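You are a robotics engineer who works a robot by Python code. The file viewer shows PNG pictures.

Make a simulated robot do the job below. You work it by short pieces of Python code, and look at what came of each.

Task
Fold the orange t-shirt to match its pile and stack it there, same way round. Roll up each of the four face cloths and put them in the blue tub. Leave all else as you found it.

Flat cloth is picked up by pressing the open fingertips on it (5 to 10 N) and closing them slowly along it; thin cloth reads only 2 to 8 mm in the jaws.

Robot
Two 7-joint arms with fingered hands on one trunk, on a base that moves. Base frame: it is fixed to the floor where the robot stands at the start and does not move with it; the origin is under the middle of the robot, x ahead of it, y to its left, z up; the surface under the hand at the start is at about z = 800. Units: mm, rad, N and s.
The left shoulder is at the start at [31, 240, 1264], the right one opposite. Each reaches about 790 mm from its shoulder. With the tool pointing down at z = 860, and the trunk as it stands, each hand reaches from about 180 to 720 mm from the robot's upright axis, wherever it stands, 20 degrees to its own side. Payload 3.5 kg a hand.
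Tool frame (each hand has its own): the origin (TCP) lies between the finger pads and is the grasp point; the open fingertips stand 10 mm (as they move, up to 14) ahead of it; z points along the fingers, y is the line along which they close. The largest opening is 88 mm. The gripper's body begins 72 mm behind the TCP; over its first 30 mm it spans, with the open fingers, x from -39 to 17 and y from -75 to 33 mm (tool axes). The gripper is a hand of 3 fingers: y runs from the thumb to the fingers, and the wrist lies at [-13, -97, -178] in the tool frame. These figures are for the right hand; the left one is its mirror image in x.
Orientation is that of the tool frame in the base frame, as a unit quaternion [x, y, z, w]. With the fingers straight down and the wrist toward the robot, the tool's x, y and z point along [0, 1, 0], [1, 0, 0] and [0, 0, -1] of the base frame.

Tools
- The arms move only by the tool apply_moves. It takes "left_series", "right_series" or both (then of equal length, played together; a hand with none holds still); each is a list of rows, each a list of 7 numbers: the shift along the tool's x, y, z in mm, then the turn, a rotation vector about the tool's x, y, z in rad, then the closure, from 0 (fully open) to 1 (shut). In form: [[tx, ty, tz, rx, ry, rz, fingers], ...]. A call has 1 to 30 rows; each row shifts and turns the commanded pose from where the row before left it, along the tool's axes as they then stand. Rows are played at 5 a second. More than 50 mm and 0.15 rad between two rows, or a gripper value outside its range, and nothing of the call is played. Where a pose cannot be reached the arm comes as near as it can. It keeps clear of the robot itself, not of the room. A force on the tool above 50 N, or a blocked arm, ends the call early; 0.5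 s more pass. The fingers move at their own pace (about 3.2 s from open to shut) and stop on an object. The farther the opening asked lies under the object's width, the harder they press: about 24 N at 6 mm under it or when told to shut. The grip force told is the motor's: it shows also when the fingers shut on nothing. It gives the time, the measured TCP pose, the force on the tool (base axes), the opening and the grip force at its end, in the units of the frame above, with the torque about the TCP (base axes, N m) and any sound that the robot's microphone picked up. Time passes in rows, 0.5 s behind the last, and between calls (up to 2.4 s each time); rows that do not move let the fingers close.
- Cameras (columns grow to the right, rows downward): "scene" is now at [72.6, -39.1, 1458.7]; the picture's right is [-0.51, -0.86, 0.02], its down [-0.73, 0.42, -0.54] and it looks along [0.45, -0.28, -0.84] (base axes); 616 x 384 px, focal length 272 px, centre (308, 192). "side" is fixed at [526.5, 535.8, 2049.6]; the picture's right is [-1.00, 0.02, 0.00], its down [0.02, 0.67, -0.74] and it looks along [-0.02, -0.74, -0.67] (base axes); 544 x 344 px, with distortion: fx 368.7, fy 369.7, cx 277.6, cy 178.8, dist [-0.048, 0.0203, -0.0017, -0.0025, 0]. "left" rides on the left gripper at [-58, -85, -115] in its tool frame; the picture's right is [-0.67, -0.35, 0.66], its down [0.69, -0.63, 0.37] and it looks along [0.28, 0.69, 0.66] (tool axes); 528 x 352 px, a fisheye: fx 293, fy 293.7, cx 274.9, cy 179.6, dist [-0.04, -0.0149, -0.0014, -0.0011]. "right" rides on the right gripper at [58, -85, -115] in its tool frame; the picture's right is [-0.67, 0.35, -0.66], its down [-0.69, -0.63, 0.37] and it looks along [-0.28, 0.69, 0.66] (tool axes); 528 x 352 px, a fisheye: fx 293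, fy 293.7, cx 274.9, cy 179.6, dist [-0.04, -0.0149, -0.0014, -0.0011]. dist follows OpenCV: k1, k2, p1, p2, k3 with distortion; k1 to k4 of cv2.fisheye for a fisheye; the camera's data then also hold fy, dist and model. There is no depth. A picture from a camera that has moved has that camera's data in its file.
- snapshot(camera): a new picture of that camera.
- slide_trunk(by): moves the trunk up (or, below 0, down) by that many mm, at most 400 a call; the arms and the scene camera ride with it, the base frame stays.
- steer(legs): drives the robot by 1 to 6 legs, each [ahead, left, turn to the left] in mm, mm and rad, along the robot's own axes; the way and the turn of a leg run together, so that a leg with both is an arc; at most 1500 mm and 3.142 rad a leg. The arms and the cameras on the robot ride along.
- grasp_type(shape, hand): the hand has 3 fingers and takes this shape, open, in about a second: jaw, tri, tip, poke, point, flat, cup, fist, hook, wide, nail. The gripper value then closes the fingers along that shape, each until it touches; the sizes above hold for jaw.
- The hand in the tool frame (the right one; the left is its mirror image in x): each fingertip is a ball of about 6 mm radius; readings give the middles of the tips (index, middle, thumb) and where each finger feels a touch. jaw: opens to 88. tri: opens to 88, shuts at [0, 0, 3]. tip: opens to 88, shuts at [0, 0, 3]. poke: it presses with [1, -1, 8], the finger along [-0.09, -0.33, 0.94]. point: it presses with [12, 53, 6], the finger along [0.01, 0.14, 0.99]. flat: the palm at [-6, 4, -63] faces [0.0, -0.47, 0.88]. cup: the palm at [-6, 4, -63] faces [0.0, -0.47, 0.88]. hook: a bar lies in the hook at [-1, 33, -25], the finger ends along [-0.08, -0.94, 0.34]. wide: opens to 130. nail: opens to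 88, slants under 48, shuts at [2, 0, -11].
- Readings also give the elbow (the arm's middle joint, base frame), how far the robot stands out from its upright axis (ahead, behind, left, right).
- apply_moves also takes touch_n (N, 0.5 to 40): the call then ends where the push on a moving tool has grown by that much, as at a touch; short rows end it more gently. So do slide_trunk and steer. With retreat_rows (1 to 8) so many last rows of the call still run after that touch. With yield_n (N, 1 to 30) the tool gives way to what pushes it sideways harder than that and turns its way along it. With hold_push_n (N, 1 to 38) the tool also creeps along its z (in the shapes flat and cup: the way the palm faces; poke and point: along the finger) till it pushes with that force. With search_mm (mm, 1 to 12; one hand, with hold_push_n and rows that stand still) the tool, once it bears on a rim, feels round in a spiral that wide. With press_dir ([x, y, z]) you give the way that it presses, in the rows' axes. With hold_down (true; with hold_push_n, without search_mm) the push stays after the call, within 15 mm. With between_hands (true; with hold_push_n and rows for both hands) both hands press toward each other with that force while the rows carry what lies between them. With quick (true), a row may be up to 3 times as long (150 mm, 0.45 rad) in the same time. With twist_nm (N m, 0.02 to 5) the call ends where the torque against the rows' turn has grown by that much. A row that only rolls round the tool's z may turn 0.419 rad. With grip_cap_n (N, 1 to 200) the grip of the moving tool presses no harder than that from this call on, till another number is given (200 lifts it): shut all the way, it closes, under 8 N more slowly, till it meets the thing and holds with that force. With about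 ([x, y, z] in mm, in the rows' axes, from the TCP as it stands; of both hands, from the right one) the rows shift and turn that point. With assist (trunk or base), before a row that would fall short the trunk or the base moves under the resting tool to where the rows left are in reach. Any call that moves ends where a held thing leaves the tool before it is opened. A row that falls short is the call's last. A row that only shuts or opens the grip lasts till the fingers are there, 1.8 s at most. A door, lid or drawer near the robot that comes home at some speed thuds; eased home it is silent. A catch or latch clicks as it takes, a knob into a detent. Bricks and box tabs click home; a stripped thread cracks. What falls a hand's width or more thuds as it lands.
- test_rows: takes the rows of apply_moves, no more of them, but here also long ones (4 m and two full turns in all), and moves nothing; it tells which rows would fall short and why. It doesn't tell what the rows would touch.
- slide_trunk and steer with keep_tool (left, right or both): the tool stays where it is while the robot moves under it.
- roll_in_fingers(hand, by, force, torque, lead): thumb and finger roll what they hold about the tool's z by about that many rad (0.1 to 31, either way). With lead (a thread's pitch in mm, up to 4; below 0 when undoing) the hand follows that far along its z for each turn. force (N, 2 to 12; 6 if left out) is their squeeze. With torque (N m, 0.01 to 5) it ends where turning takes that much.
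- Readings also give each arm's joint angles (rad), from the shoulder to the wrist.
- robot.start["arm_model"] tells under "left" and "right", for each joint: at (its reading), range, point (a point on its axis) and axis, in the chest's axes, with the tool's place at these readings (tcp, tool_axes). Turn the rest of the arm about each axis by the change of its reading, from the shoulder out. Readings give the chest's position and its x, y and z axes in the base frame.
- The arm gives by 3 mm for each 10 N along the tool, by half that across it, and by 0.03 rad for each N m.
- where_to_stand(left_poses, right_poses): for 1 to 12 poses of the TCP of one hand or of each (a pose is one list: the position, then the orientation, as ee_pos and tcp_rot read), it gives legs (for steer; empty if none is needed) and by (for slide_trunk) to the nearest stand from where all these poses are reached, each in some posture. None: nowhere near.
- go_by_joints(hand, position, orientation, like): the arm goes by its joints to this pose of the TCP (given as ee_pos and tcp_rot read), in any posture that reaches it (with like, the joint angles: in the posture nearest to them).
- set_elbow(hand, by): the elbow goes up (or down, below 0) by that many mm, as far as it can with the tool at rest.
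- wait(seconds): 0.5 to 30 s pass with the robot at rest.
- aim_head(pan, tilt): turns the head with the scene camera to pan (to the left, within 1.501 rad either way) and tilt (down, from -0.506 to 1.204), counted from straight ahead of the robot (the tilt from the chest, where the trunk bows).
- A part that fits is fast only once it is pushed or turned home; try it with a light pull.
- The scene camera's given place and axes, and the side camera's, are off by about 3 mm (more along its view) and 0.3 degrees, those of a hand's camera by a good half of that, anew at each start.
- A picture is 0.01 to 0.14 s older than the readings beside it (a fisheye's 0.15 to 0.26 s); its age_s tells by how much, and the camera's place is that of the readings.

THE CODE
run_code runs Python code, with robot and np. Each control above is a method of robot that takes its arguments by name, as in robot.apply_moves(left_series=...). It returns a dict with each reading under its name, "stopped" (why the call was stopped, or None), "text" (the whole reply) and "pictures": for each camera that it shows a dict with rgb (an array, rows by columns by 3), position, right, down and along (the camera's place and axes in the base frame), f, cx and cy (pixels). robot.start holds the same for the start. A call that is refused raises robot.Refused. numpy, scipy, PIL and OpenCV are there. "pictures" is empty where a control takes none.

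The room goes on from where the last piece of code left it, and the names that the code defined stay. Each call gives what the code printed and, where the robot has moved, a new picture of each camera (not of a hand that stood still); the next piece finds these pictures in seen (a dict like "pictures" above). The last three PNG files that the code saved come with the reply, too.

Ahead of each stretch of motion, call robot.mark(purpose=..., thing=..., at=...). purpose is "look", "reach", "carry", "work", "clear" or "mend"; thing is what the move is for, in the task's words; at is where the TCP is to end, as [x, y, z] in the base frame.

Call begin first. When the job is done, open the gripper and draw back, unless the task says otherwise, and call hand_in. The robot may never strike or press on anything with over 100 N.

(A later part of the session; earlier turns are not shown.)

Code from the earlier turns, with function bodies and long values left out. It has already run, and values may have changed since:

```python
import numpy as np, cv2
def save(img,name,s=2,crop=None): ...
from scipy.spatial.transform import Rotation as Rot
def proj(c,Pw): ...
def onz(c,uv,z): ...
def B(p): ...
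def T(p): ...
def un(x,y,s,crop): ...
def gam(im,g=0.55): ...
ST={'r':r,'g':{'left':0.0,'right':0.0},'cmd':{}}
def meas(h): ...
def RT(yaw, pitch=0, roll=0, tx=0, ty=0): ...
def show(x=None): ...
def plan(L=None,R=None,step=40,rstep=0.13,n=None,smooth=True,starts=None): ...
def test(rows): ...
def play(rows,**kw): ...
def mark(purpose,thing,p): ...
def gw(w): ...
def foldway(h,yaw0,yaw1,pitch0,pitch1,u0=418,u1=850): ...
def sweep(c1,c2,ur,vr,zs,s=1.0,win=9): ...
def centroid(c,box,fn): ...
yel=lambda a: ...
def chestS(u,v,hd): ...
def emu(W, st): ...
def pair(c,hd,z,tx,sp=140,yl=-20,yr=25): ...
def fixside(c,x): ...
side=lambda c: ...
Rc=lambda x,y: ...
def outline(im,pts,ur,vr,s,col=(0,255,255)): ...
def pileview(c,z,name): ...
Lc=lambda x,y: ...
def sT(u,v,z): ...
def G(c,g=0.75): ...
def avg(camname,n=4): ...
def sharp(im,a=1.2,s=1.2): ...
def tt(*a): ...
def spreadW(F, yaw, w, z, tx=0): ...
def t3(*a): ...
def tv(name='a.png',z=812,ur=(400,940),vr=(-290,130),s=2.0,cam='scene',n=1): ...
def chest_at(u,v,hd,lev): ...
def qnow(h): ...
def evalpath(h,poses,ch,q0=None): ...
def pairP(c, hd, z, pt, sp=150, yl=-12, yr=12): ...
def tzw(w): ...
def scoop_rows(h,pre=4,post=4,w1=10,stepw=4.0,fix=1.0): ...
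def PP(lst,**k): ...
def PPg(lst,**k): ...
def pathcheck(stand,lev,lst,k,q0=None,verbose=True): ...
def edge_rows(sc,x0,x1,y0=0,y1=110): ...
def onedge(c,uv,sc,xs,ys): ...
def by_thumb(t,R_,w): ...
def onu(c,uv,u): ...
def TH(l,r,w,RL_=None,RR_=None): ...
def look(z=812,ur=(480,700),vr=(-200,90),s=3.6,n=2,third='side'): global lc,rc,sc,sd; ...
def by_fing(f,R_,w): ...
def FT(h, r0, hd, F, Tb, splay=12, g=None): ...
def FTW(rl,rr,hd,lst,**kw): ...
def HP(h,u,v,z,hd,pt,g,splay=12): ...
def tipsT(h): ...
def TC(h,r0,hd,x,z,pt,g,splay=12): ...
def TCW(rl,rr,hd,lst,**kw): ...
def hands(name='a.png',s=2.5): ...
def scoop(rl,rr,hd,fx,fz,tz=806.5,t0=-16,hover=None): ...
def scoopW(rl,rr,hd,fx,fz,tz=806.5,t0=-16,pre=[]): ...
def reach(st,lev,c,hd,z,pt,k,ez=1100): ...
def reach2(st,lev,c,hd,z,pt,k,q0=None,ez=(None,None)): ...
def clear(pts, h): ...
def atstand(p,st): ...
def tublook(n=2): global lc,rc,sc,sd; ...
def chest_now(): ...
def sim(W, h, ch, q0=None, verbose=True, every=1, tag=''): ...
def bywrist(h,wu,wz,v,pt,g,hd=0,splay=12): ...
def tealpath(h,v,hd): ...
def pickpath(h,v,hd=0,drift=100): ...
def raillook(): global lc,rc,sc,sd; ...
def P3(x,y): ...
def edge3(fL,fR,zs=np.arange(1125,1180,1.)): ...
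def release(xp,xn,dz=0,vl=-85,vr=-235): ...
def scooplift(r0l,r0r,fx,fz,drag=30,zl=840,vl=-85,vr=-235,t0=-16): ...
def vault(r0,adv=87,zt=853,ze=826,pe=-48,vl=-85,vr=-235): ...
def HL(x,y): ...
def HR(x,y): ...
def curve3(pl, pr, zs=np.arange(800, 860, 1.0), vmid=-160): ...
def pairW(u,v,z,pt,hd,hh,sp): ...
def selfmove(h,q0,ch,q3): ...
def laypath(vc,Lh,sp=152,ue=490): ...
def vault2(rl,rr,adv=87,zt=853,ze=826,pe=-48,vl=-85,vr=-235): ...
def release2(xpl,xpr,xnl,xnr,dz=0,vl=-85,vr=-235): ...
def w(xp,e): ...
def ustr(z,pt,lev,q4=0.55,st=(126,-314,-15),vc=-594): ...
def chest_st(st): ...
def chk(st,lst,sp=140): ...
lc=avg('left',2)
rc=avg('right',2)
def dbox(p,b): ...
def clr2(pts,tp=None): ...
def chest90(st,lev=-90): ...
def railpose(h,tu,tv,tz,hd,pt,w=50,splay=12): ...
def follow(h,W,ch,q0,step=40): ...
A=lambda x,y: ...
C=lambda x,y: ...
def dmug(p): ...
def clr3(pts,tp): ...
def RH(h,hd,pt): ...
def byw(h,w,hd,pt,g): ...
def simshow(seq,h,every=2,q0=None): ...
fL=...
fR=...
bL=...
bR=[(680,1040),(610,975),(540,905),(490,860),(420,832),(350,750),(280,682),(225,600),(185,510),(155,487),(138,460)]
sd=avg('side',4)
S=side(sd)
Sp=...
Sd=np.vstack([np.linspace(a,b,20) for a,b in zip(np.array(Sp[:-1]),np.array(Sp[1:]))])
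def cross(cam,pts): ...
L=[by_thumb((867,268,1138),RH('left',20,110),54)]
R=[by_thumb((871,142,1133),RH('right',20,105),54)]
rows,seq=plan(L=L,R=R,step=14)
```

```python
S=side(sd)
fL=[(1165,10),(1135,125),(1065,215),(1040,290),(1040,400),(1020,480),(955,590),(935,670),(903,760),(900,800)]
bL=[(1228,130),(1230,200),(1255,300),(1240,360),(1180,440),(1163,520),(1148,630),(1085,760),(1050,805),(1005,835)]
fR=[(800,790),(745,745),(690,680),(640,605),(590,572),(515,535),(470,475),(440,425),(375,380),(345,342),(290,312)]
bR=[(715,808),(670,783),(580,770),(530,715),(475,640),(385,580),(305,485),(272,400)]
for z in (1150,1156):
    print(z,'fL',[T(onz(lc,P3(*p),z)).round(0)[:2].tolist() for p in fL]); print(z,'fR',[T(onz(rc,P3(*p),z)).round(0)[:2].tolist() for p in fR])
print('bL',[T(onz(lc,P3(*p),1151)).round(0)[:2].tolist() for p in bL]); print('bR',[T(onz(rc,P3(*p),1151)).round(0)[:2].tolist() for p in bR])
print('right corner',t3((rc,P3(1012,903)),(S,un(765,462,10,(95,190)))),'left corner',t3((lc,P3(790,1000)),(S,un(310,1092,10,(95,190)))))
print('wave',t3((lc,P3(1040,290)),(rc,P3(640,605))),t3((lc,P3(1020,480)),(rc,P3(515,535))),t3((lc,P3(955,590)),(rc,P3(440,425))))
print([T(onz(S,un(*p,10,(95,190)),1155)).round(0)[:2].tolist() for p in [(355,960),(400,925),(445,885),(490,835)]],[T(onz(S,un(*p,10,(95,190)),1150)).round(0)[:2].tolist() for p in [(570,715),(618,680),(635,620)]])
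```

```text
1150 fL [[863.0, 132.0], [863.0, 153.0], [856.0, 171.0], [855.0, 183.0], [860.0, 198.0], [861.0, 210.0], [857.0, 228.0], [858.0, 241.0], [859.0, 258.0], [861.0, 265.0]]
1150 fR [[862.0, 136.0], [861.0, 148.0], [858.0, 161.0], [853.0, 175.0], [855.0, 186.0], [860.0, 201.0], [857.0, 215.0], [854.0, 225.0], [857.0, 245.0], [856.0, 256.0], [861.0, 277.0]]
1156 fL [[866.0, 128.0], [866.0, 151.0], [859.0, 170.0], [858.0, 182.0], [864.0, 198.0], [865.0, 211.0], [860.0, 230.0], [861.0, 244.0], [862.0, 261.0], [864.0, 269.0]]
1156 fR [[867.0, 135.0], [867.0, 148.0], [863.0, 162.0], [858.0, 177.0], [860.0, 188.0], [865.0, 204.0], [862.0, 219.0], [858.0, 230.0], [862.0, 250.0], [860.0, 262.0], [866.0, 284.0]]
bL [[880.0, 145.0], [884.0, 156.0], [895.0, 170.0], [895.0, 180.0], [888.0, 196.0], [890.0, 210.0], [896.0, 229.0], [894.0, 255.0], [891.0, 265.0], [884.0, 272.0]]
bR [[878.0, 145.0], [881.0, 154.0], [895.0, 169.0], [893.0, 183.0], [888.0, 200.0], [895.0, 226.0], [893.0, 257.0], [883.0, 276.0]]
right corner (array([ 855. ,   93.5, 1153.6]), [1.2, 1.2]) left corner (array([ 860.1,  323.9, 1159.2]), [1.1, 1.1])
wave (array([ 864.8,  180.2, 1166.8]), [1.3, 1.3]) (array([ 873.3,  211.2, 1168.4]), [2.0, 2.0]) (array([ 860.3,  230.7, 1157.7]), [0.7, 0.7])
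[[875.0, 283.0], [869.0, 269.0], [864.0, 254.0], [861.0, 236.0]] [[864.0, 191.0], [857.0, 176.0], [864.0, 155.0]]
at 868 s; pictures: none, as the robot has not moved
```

```python
L=[by_thumb((875,263,1139),RH('left',20,113),76),by_thumb((876,263,1156),RH('left',20,113),70),by_thumb((874,263,1170),RH('left',20,113),58)]
R=[by_thumb((871,141,1135),RH('right',20,106),58),by_thumb((871,141,1152),RH('right',20,107),58),by_thumb((870,141,1166),RH('right',20,108),54)]
rows,seq=plan(L=L,R=R,n=[5,3,3]); ok=test(rows)
o=simshow(seq['left'],'left',2); o=simshow(seq['right'],'right',3)
for a,b_ in zip(seq['left'][::3],seq['right'][::3]): print(((a[0]+a[1]@[-58,-85,-115])-(b_[0]+b_[1]@[58,-85,-115])).round(0))
print(T(lc['position'])-T(rc['position']))
```

```text
11 rows; ['every row is in reach']
l 1 [ 858.  251. 1170.] e0 m0.50 [ 1.3  0.3 -1.   0.7 -1.2 -1.5  2.5] elb [ 471.  366. 1073.] wr [ 722.  236. 1019.] cab 69 han 114 mug 94 tab 222
l 3 [ 859.  248. 1174.] e0 m0.46 [ 1.3  0.3 -1.   0.6 -1.2 -1.5  2.5] elb [ 473.  358. 1077.] wr [ 726.  234. 1021.] cab 73 han 116 mug 95 tab 224
l 5 [ 860.  248. 1182.] e0 m0.46 [ 1.3  0.3 -1.   0.6 -1.2 -1.5  2.5] elb [ 474.  356. 1081.] wr [ 729.  235. 1027.] cab 78 han 122 mug 94 tab 230
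l 7 [ 861.  249. 1192.] e0 m0.48 [ 1.3  0.3 -1.   0.6 -1.2 -1.5  2.5] elb [ 476.  360. 1086.] wr [ 730.  235. 1037.] cab 85 han 132 mug 93 tab 240
l 9 [ 861.  250. 1198.] e0 m0.50 [ 1.3  0.3 -1.   0.7 -1.2 -1.5  2.5] elb [ 476.  364. 1088.] wr [ 730.  237. 1044.] cab 90 han 139 mug 91 tab 246
l 10 [ 861.  251. 1200.] e0 m0.51 [ 1.3  0.3 -1.   0.7 -1.2 -1.5  2.5] elb [ 477.  366. 1088.] wr [ 730.  237. 1046.] cab 91 han 141 mug 91 tab 248
r 2 [ 857.  147. 1164.] e0 m0.33 [ 1.3  0.  -0.2  0.4 -0.2  1.2 -0.4] elb [ 464.  -32. 1080.] wr [ 732.   58. 1030.] cab 230 han 211 mug 239 tab 230
r 5 [ 856.  146. 1170.] e0 m0.36 [ 1.3  0.  -0.2  0.4 -0.2  1.1 -0.4] elb [ 464.  -33. 1079.] wr [ 733.   58. 1035.] cab 233 han 214 mug 240 tab 235
r 8 [ 855.  146. 1188.] e0 m0.41 [ 1.3  0.  -0.2  0.4 -0.2  1.1 -0.4] elb [ 465.  -36. 1080.] wr [ 734.   59. 1050.] cab 241 han 222 mug 243 tab 250
r 10 [ 855.  146. 1195.] e0 m0.42 [ 1.3  0.  -0.2  0.5 -0.2  1.1 -0.4] elb [ 465.  -36. 1081.] wr [ 735.   59. 1055.] cab 245 han 226 mug 245 tab 255
[34. 45.  1.]
[40. 41.  3.]
[42. 41.  5.]
[41. 42.  2.]
[32.15325161 47.11484279  0.7       ]
at 868 s; pictures: scene, side
```

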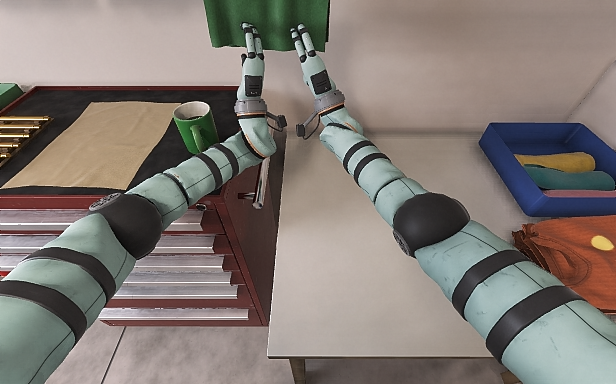

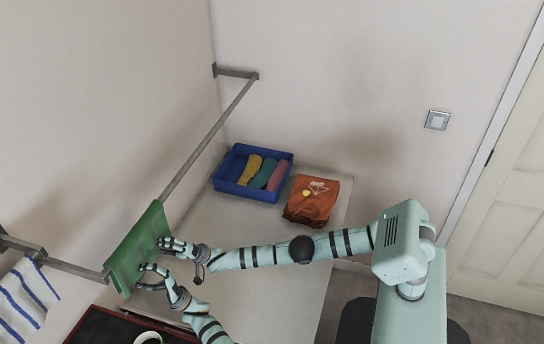

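```python
x=play(rows); show(); raillook()
for h in ('left','right'):
    p,R_=meas(h); print(h,'thumb',(p+R_@np.array(ST['r'][h+'_fingertips'][2])).round(1))
save(gam(sharp(sd['rgb']),0.8),'c.png',10,(95,190,205,310))
```

```text
t 871.1 stopped: stopped in row 11 (left hand): the held thing left the tool; the commanded pose is now the measured one
left p [ 860.9  251.  1200.7] y [-0.29 -0.33  0.9 ] z [0.86 0.32 0.39] F [ 4.5 -0.5  1.2] w 44.4 f 0.0 elb [ 472.  369. 1089.] q [1.332, 0.346, -1.002, 0.714, -1.182, -1.485, 2.475]
right p [ 855.   146.4 1195.1] y [-0.37  0.18  0.91] z [0.9  0.32 0.3 ] F [-6.8  0.6 -0.7] w 31.6 f 1.7 elb [ 461.  -39. 1079.] q [1.319, 0.019, -0.157, 0.487, -0.161, 1.066, -0.436]
base [120. 124.] -0.3 chest [ 129.  126. 1171.] [0.9385, -0.3242, -0.1191] [-247.0, 207.0] [760.0, 260.0, 320.0, 310.0]
  > left joints allow a turn about the tool's z of: [3.665, -0.175]
  > right joints allow a turn about the tool's z of: [0.524, -2.618]
  > stops so far: 1
  > stopped in row 11 (left hand): the held thing left the tool; the commanded pose is now the measured one
left thumb [ 872.   261.2 1174.9]
right thumb [ 864.3  143.5 1178.2]
at 871 s; pictures: scene, right, left, side, a.png, b.png, c.png
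```

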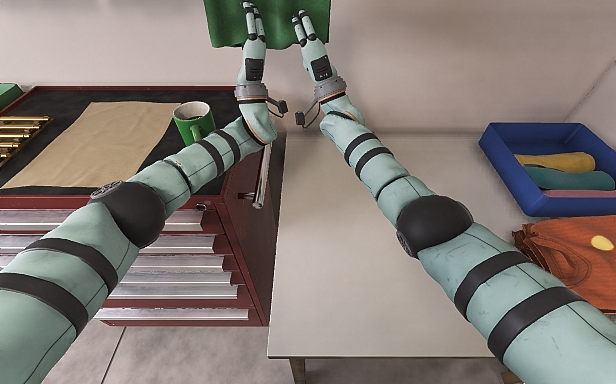

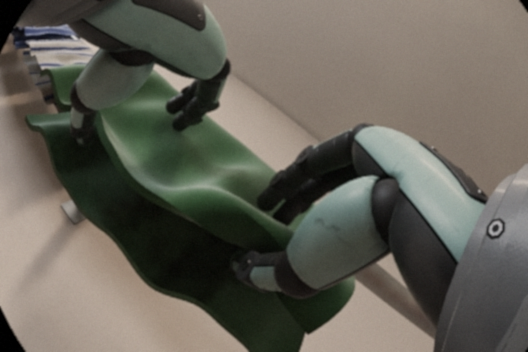

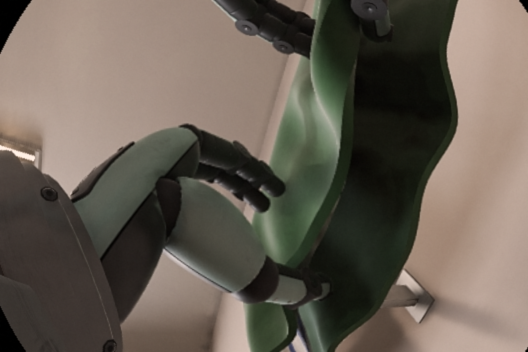

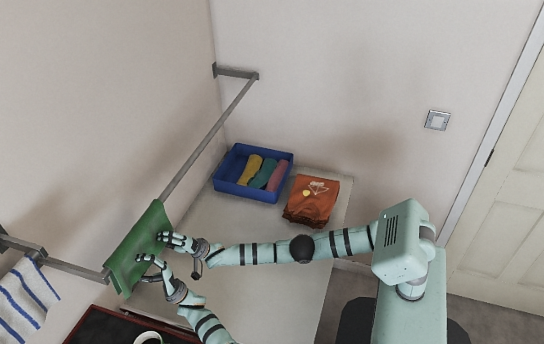

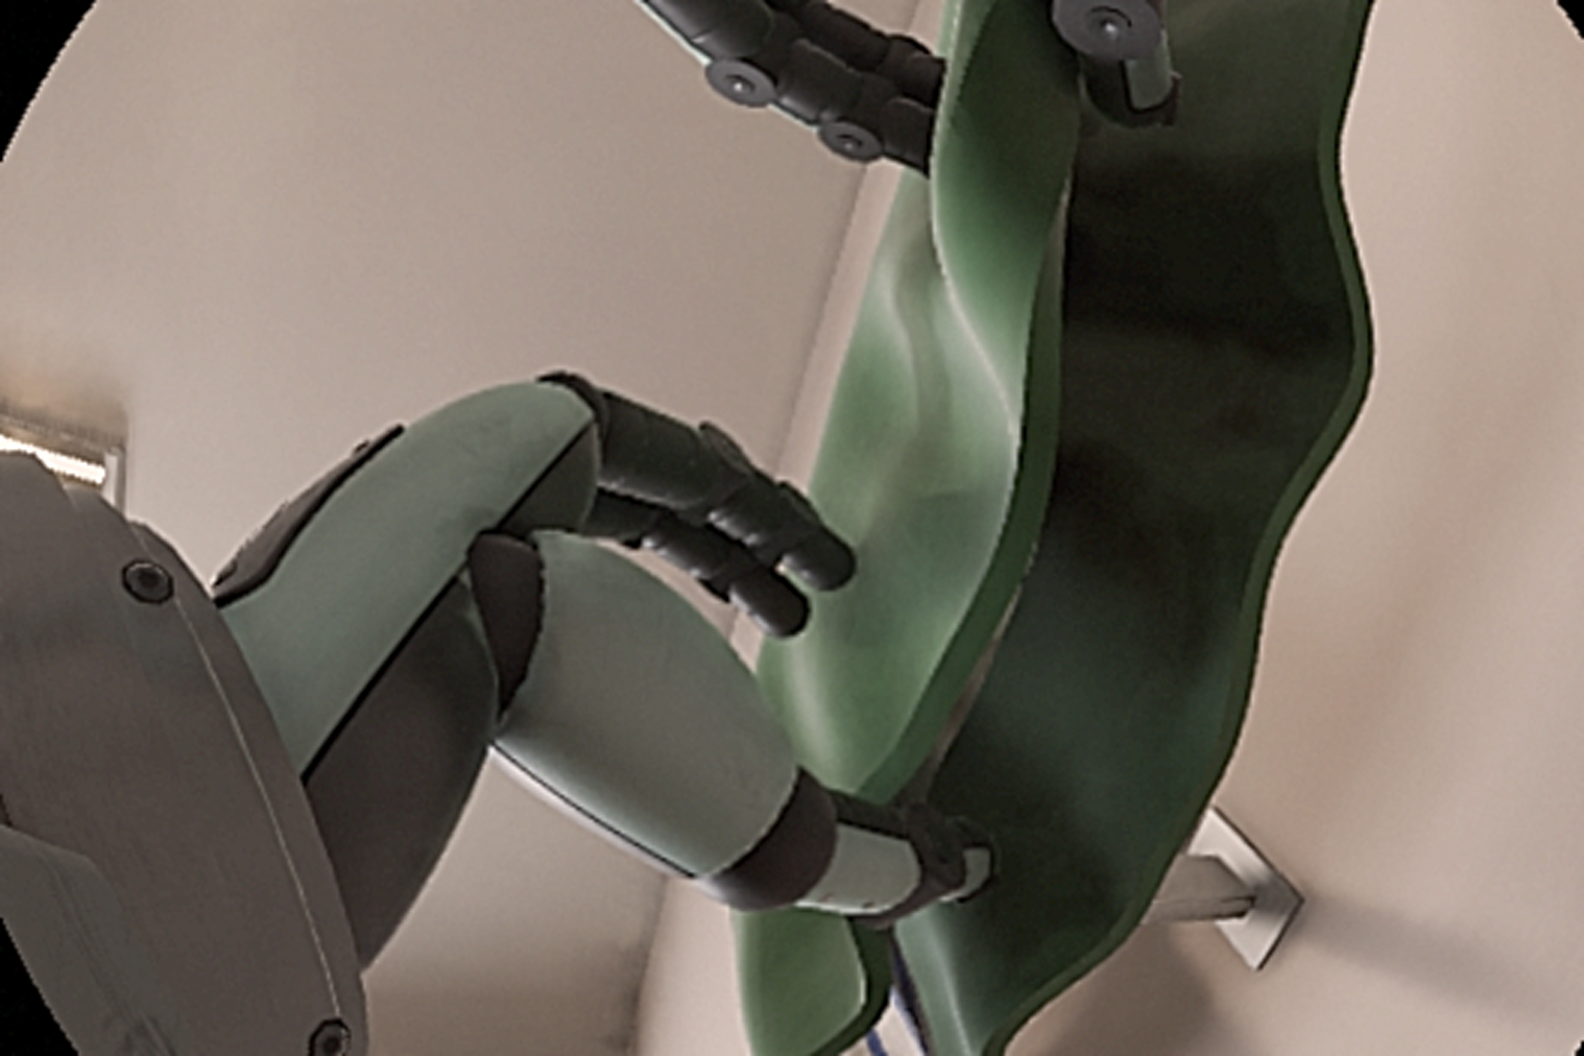

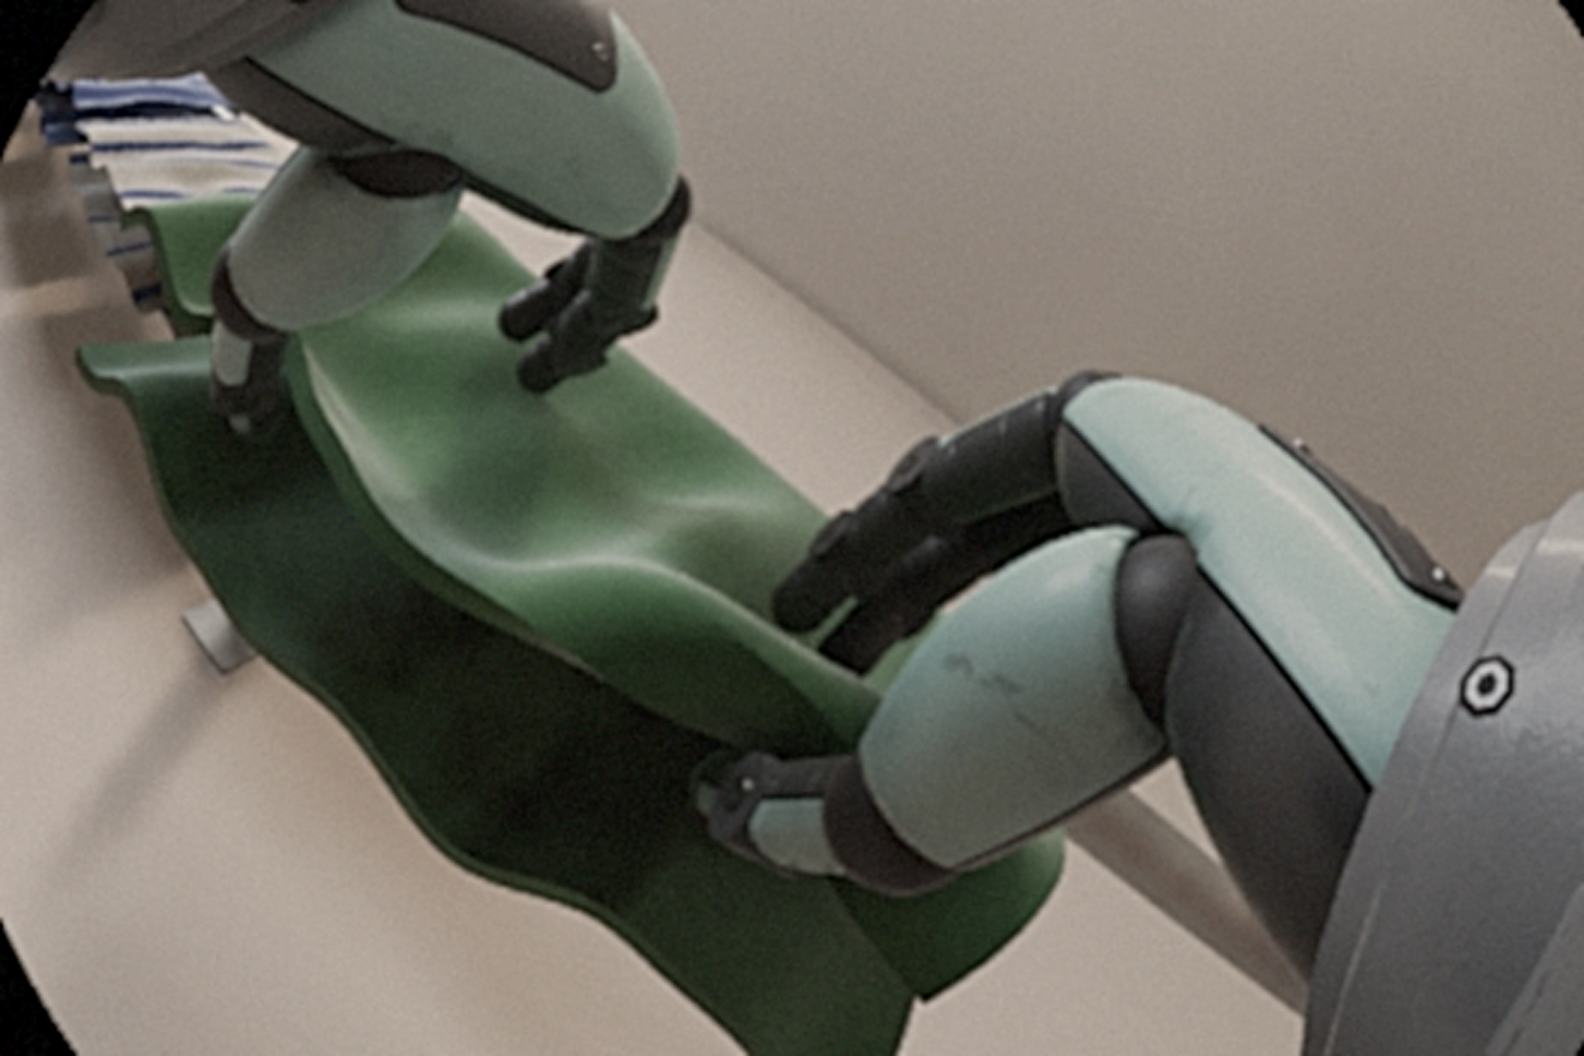

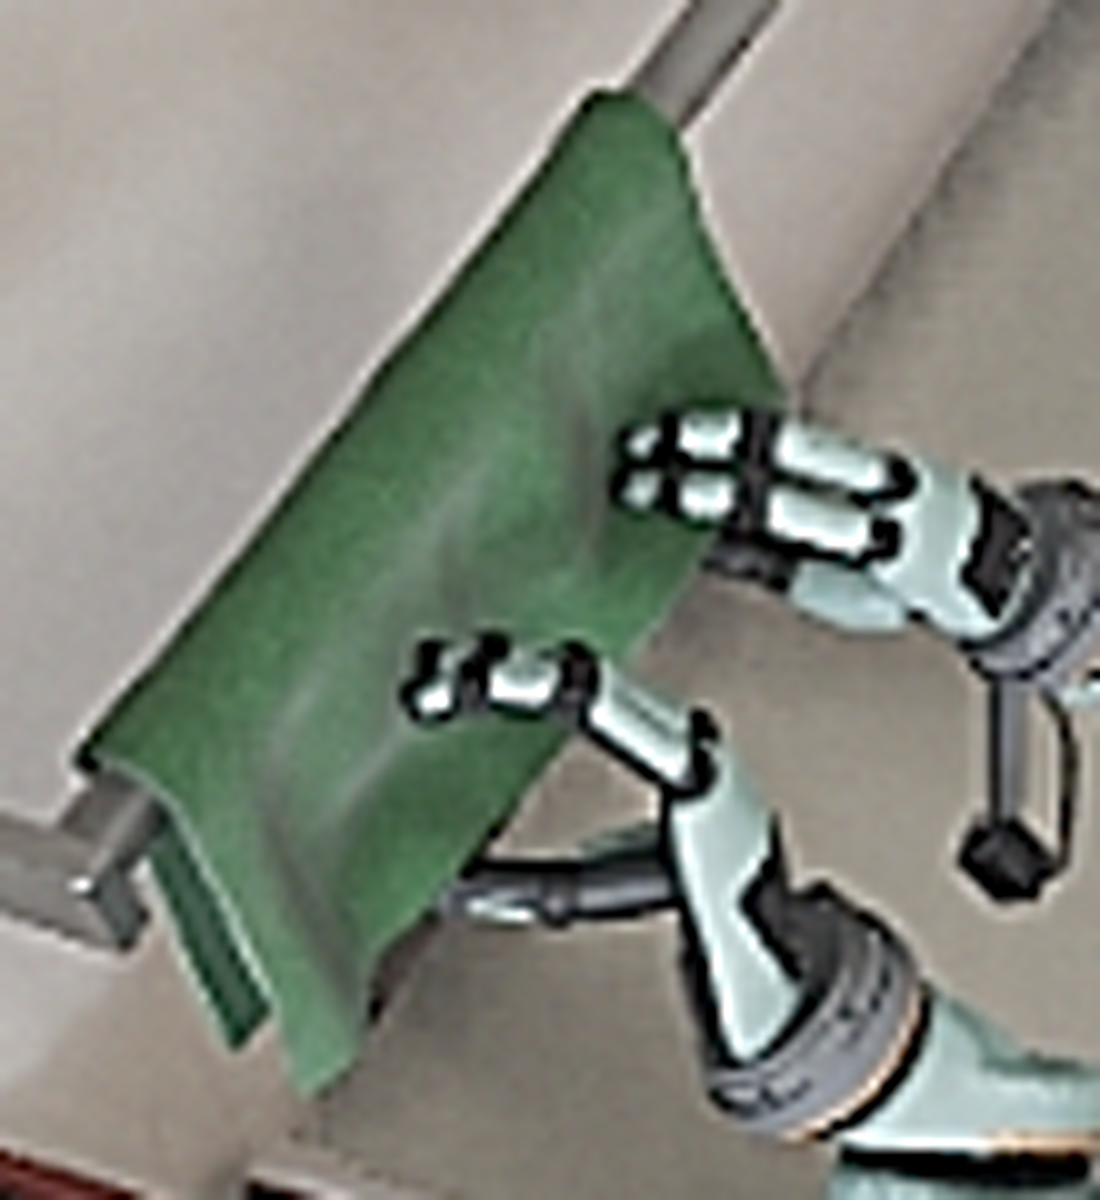

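```python
rows={}
for h,w0,tr in (('left',44,20),('right',32,13)):
    ws=np.linspace(w0,13,8)[1:]; n=len(ws)+1
    rows[h]=[[0,-tr/n,0,0,0,0,gw(w_)] for w_ in ws]+[[0,-tr/n,0,0,0,0,1.0]]+[[0,0,0,0,0,0,1.0]]*3
test(rows)
x=play(rows); show(); raillook()
print([l for l in ST['r']['text'].split('\n') if 'fingertips' in l or 'touch' in l])
save(gam(sharp(sd['rgb']),0.8),'c.png',10,(95,190,205,310))
```

```text
11 rows; ['every row is in reach']
t 874.9 stopped: None
left p [ 865.8  256.9 1183.6] y [-0.29 -0.33  0.9 ] z [0.86 0.32 0.39] F [ 3.8 -0.3  2.2] w 0.0 f 16.3 elb [ 471.  357. 1086.] q [1.332, 0.304, -1.005, 0.6, -1.204, -1.515, 2.567]
right p [ 858.9  143.8 1184.3] y [-0.37  0.18  0.91] z [0.9  0.32 0.3 ] F [-7.8  2.3  0. ] w 8.4 f 15.7 elb [ 465.  -31. 1098.] q [1.388, 0.01, -0.147, 0.307, -0.202, 1.203, -0.464]
base [120. 124.] -0.3 chest [ 129.  126. 1171.] [0.9385, -0.3242, -0.119] [-247.0, 207.0] [760.0, 260.0, 310.0, 310.0]
  > left_mean force: [3.76, -1.91, 1.86]
  > right_mean force: [-6.4, 4.43, 0.45]
  > left joints allow a turn about the tool's z of: [3.665, -0.175]
  > right joints allow a turn about the tool's z of: [0.175, -2.618]
  > stops so far: 1
['left_fingertips: [[-4.4, 2.2, 4.1], [10.4, 0.7, 4.5], [-0.4, -10.6, 2.5]]', 'right_fingertips: [[4.7, 9.0, 3.3], [-9.0, 9.1, 2.4], [1.6, -4.0, 0.0]]']
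at 875 s; pictures: scene, right, left, side, a.png, b.png, c.png
```

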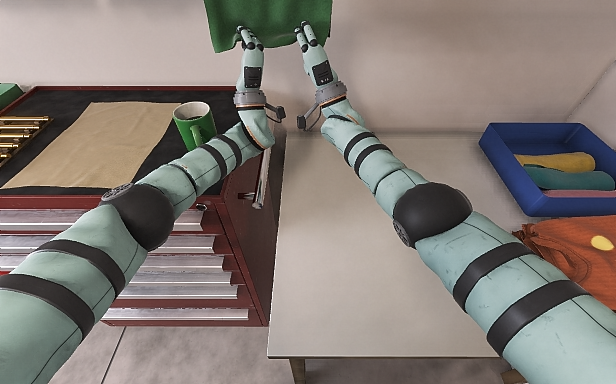

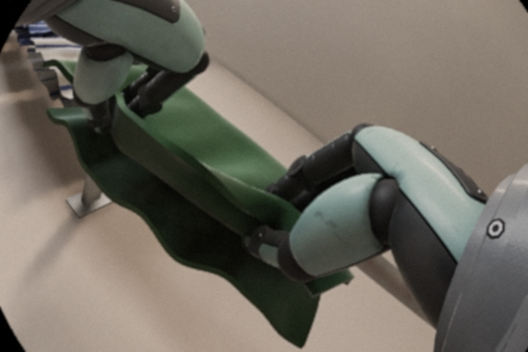

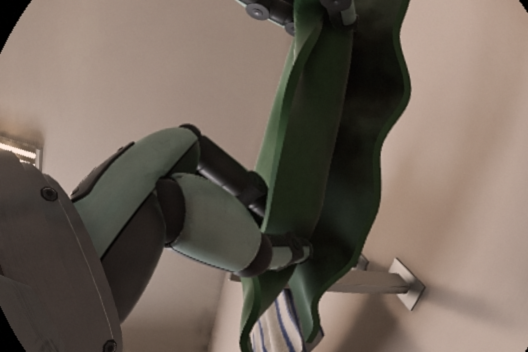

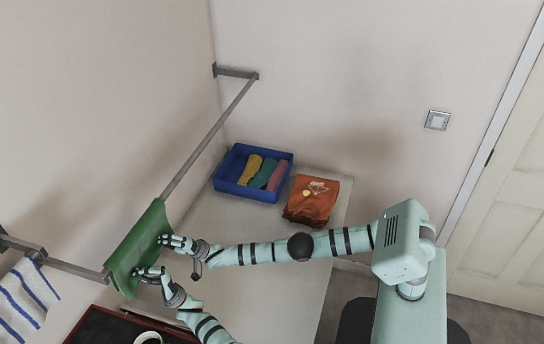

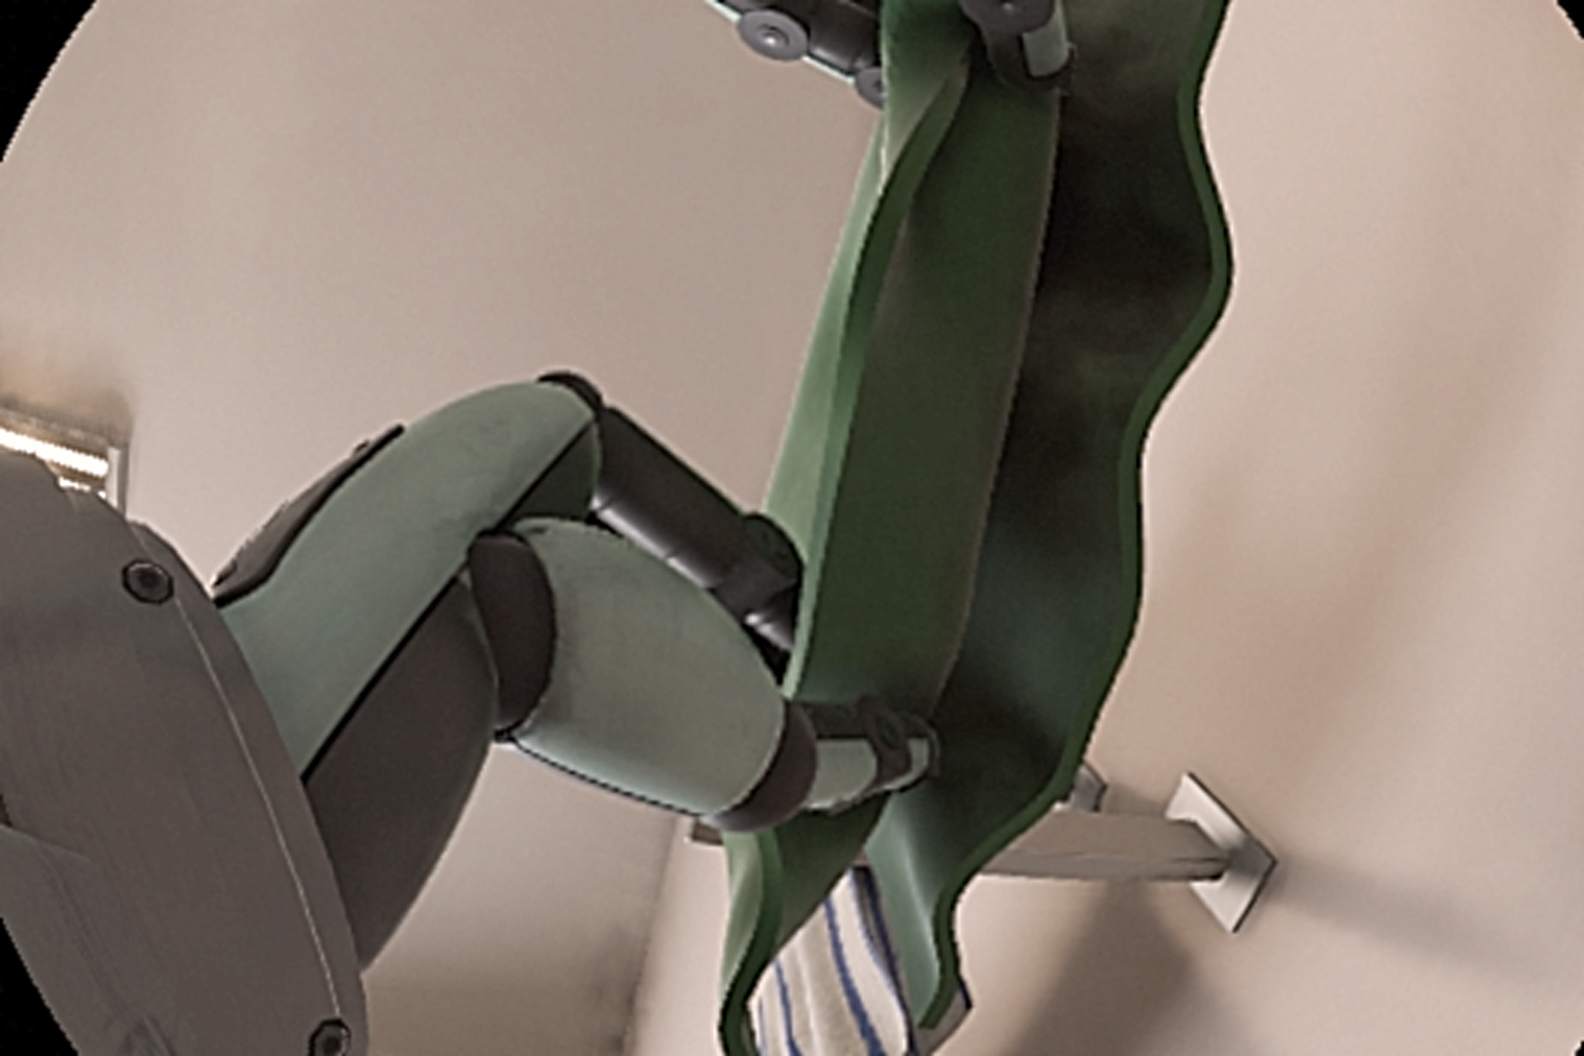

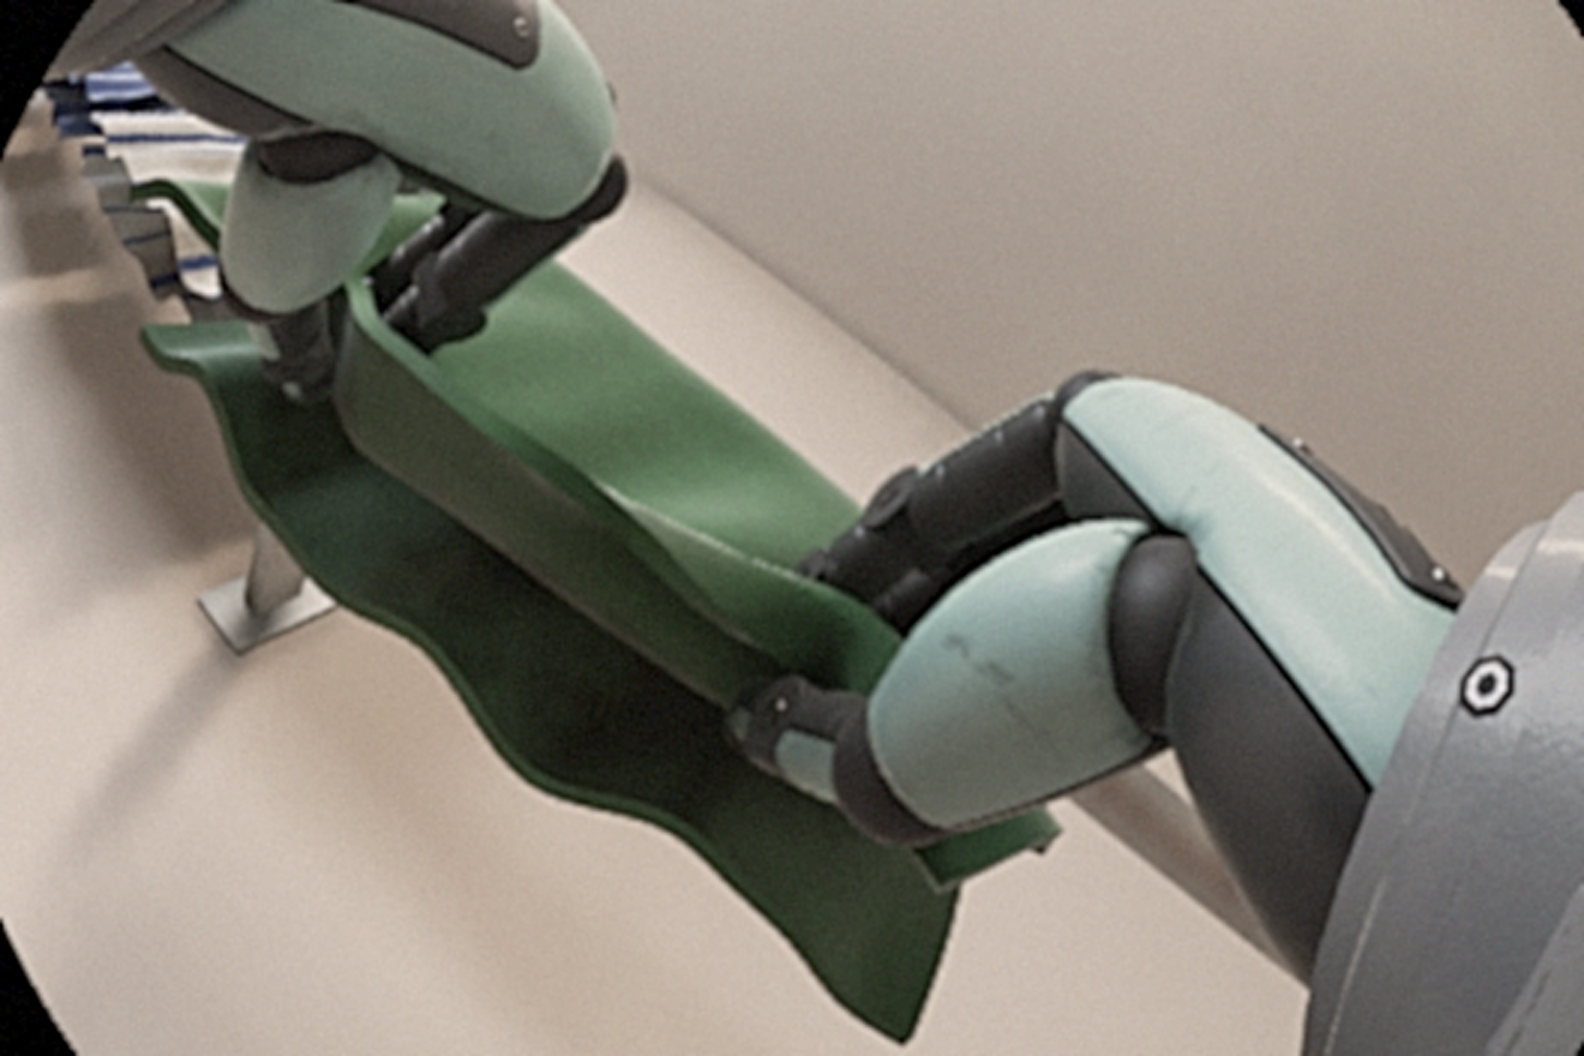

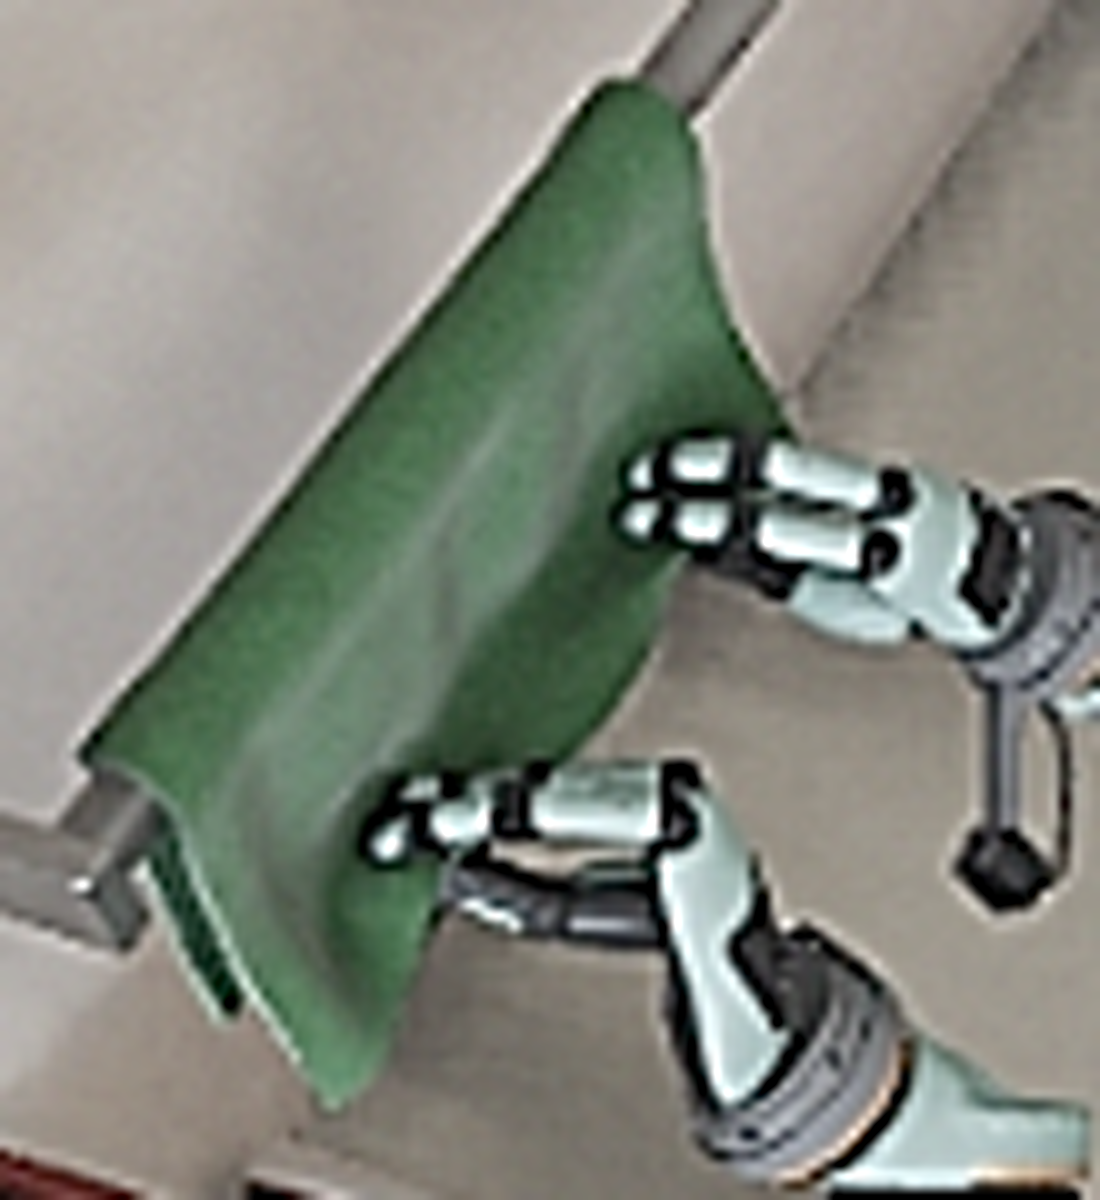

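```python
def GP(lst,sp=115,spl=18):
    L=[];R=[]
    for a in lst:
        u,vc,z,pt,tw,g_=a[:6]; s_=a[6] if len(a)>6 else sp
        for out,sg in ((L,1),(R,-1)):
            R_=Rot.from_euler('y',-pt,degrees=True).as_matrix()@Rot.from_euler('x',tw,degrees=True).as_matrix()@RT(-sg*spl,0)
            out.append((np.array([u,vc+sg*s_/2,z],float),R_,g_))
    return L,R
L,R=GP([(808,193,1206,96,18,1.0,114),(727,166,1243,67,14,1.0,116),(650,122,1248,38,10,1.0,118)])
rows,seq=plan(L=L,R=R,step=26); ok=test(rows)
o=simshow(seq['left'],'left',3); o=simshow(seq['right'],'right',3)
for a,b_ in zip(seq['left'][::2],seq['right'][::2]): print(((a[0]+a[1]@[-58,-85,-115])-(b_[0]+b_[1]@[58,-85,-115])).round(0))
```

```text
11 rows; ['every row is in reach']
l 2 [ 808.  250. 1206.] e0 m1.01 [ 1.2  0.6 -0.9  1.5 -0.7 -1.3  1.8] elb [ 457.  458. 1076.] wr [ 636.  235. 1099.] cab 126 han 194 mug 139 tab 301
l 5 [ 747.  232. 1238.] e0 m0.61 [ 1.2  0.7 -0.8  1.9  0.  -1.5  1.3] elb [ 457.  480. 1102.] wr [ 547.  226. 1202.] cab 200 han 293 mug 222 tab 383
l 8 [ 688.  205. 1247.] e0 m0.47 [ 1.3  0.5 -0.6  2.   0.7 -2.   1.2] elb [ 474.  431. 1107.] wr [ 489.  209. 1288.] cab 191 han 299 mug 250 tab 383
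l 10 [ 650.  181. 1248.] e0 m0.36 [ 1.4  0.3 -0.4  2.   1.  -2.5  1.3] elb [ 481.  357. 1103.] wr [ 468.  191. 1338.] cab 184 han 267 mug 237 tab 341
r 2 [ 808.  136. 1206.] e0 m0.47 [ 1.   0.1 -0.2  1.3 -0.   0.3 -0.2] elb [425. -79. 993.] wr [ 662.   41. 1102.] cab 276 han 272 mug 272 tab 193
r 5 [ 747.  117. 1237.] e0 m0.39 [ 0.9 -0.  -0.1  1.8  0.2 -0.7  0.1] elb [409. -63. 976.] wr [ 569.   30. 1197.] cab 332 han 344 mug 329 tab 176
r 8 [ 688.   88. 1247.] e0 m0.23 [ 1.1 -0.2  0.1  2.1  0.5 -1.6  0.3] elb [ 416.  -11. 1005.] wr [ 503.    9. 1277.] cab 357 han 349 mug 388 tab 205
r 10 [ 650.   63. 1248.] e0 m0.06 [ 1.2 -0.3  0.3  2.1  0.6 -2.2  0.5] elb [ 417.   43. 1050.] wr [ 477.   -9. 1326.] cab 324 han 331 mug 424 tab 250
[32. 54. -3.]
[18. 59.  2.]
[15. 59. -2.]
[13. 60. -5.]
[10. 60. -7.]
[ 6. 61. -8.]
at 875 s; pictures: scene, side
```

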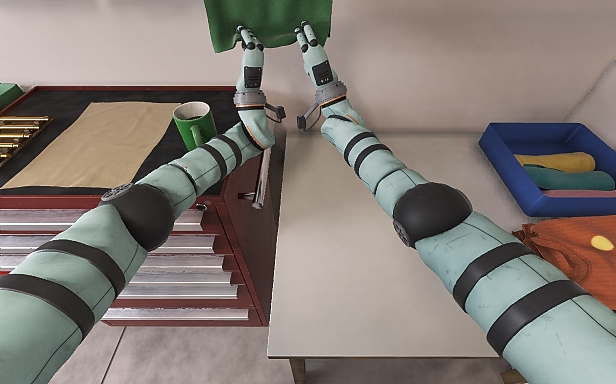

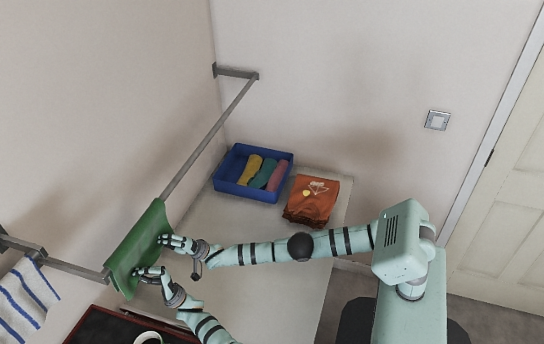

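```python
L,R=GP([(808,193,1206,96,18,1.0,114),(727,166,1241,69,14,1.0,116),(650,122,1244,44,10,1.0,118)])
rows,seq=plan(L=L,R=R,step=26); ok=test(rows)
mark('carry','green face cloth',(650,181,1244))
if ok:
    x=play(rows); show()
    sc=avg('scene',2); sd=avg('side',2); lc=avg('left',2); rc=avg('right',2); hands('a.png',2.2)
    save(gam(sharp(sd['rgb']),0.8),'c.png',6,(110,170,310,344))
```

```text
11 rows; ['every row is in reach']
t 877.9 stopped: None
left p [ 648.3  181.5 1244.2] y [ 0.72 -0.31  0.62] z [ 0.68  0.17 -0.71] F [ 2.2 -2.9  0.3] w 0.0 f 16.4 elb [ 467.  349. 1076.] q [1.267, 0.222, -0.342, 2.08, 0.782, -2.346, 1.107]
right p [ 646.3   62.5 1244.4] y [0.65 0.3  0.7 ] z [ 0.68  0.17 -0.71] F [-3.3  2.6 -0.3] w 7.2 f 15.6 elb [ 445.  -80. 1029.] q [1.117, 0.093, -0.058, 2.173, 0.808, -2.061, 0.826]
base [120. 124.] -0.3 chest [ 127.  126. 1172.] [0.9387, -0.3242, -0.1171] [-247.0, 207.0] [550.0, 260.0, 300.0, 310.0]
  > left joints allow a turn about the tool's z of: [2.793, -0.698]
  > right joints allow a turn about the tool's z of: [0.873, -4.538]
  > stops so far: 1
at 882 s; pictures: scene, right, left, side, a.png, c.png
```

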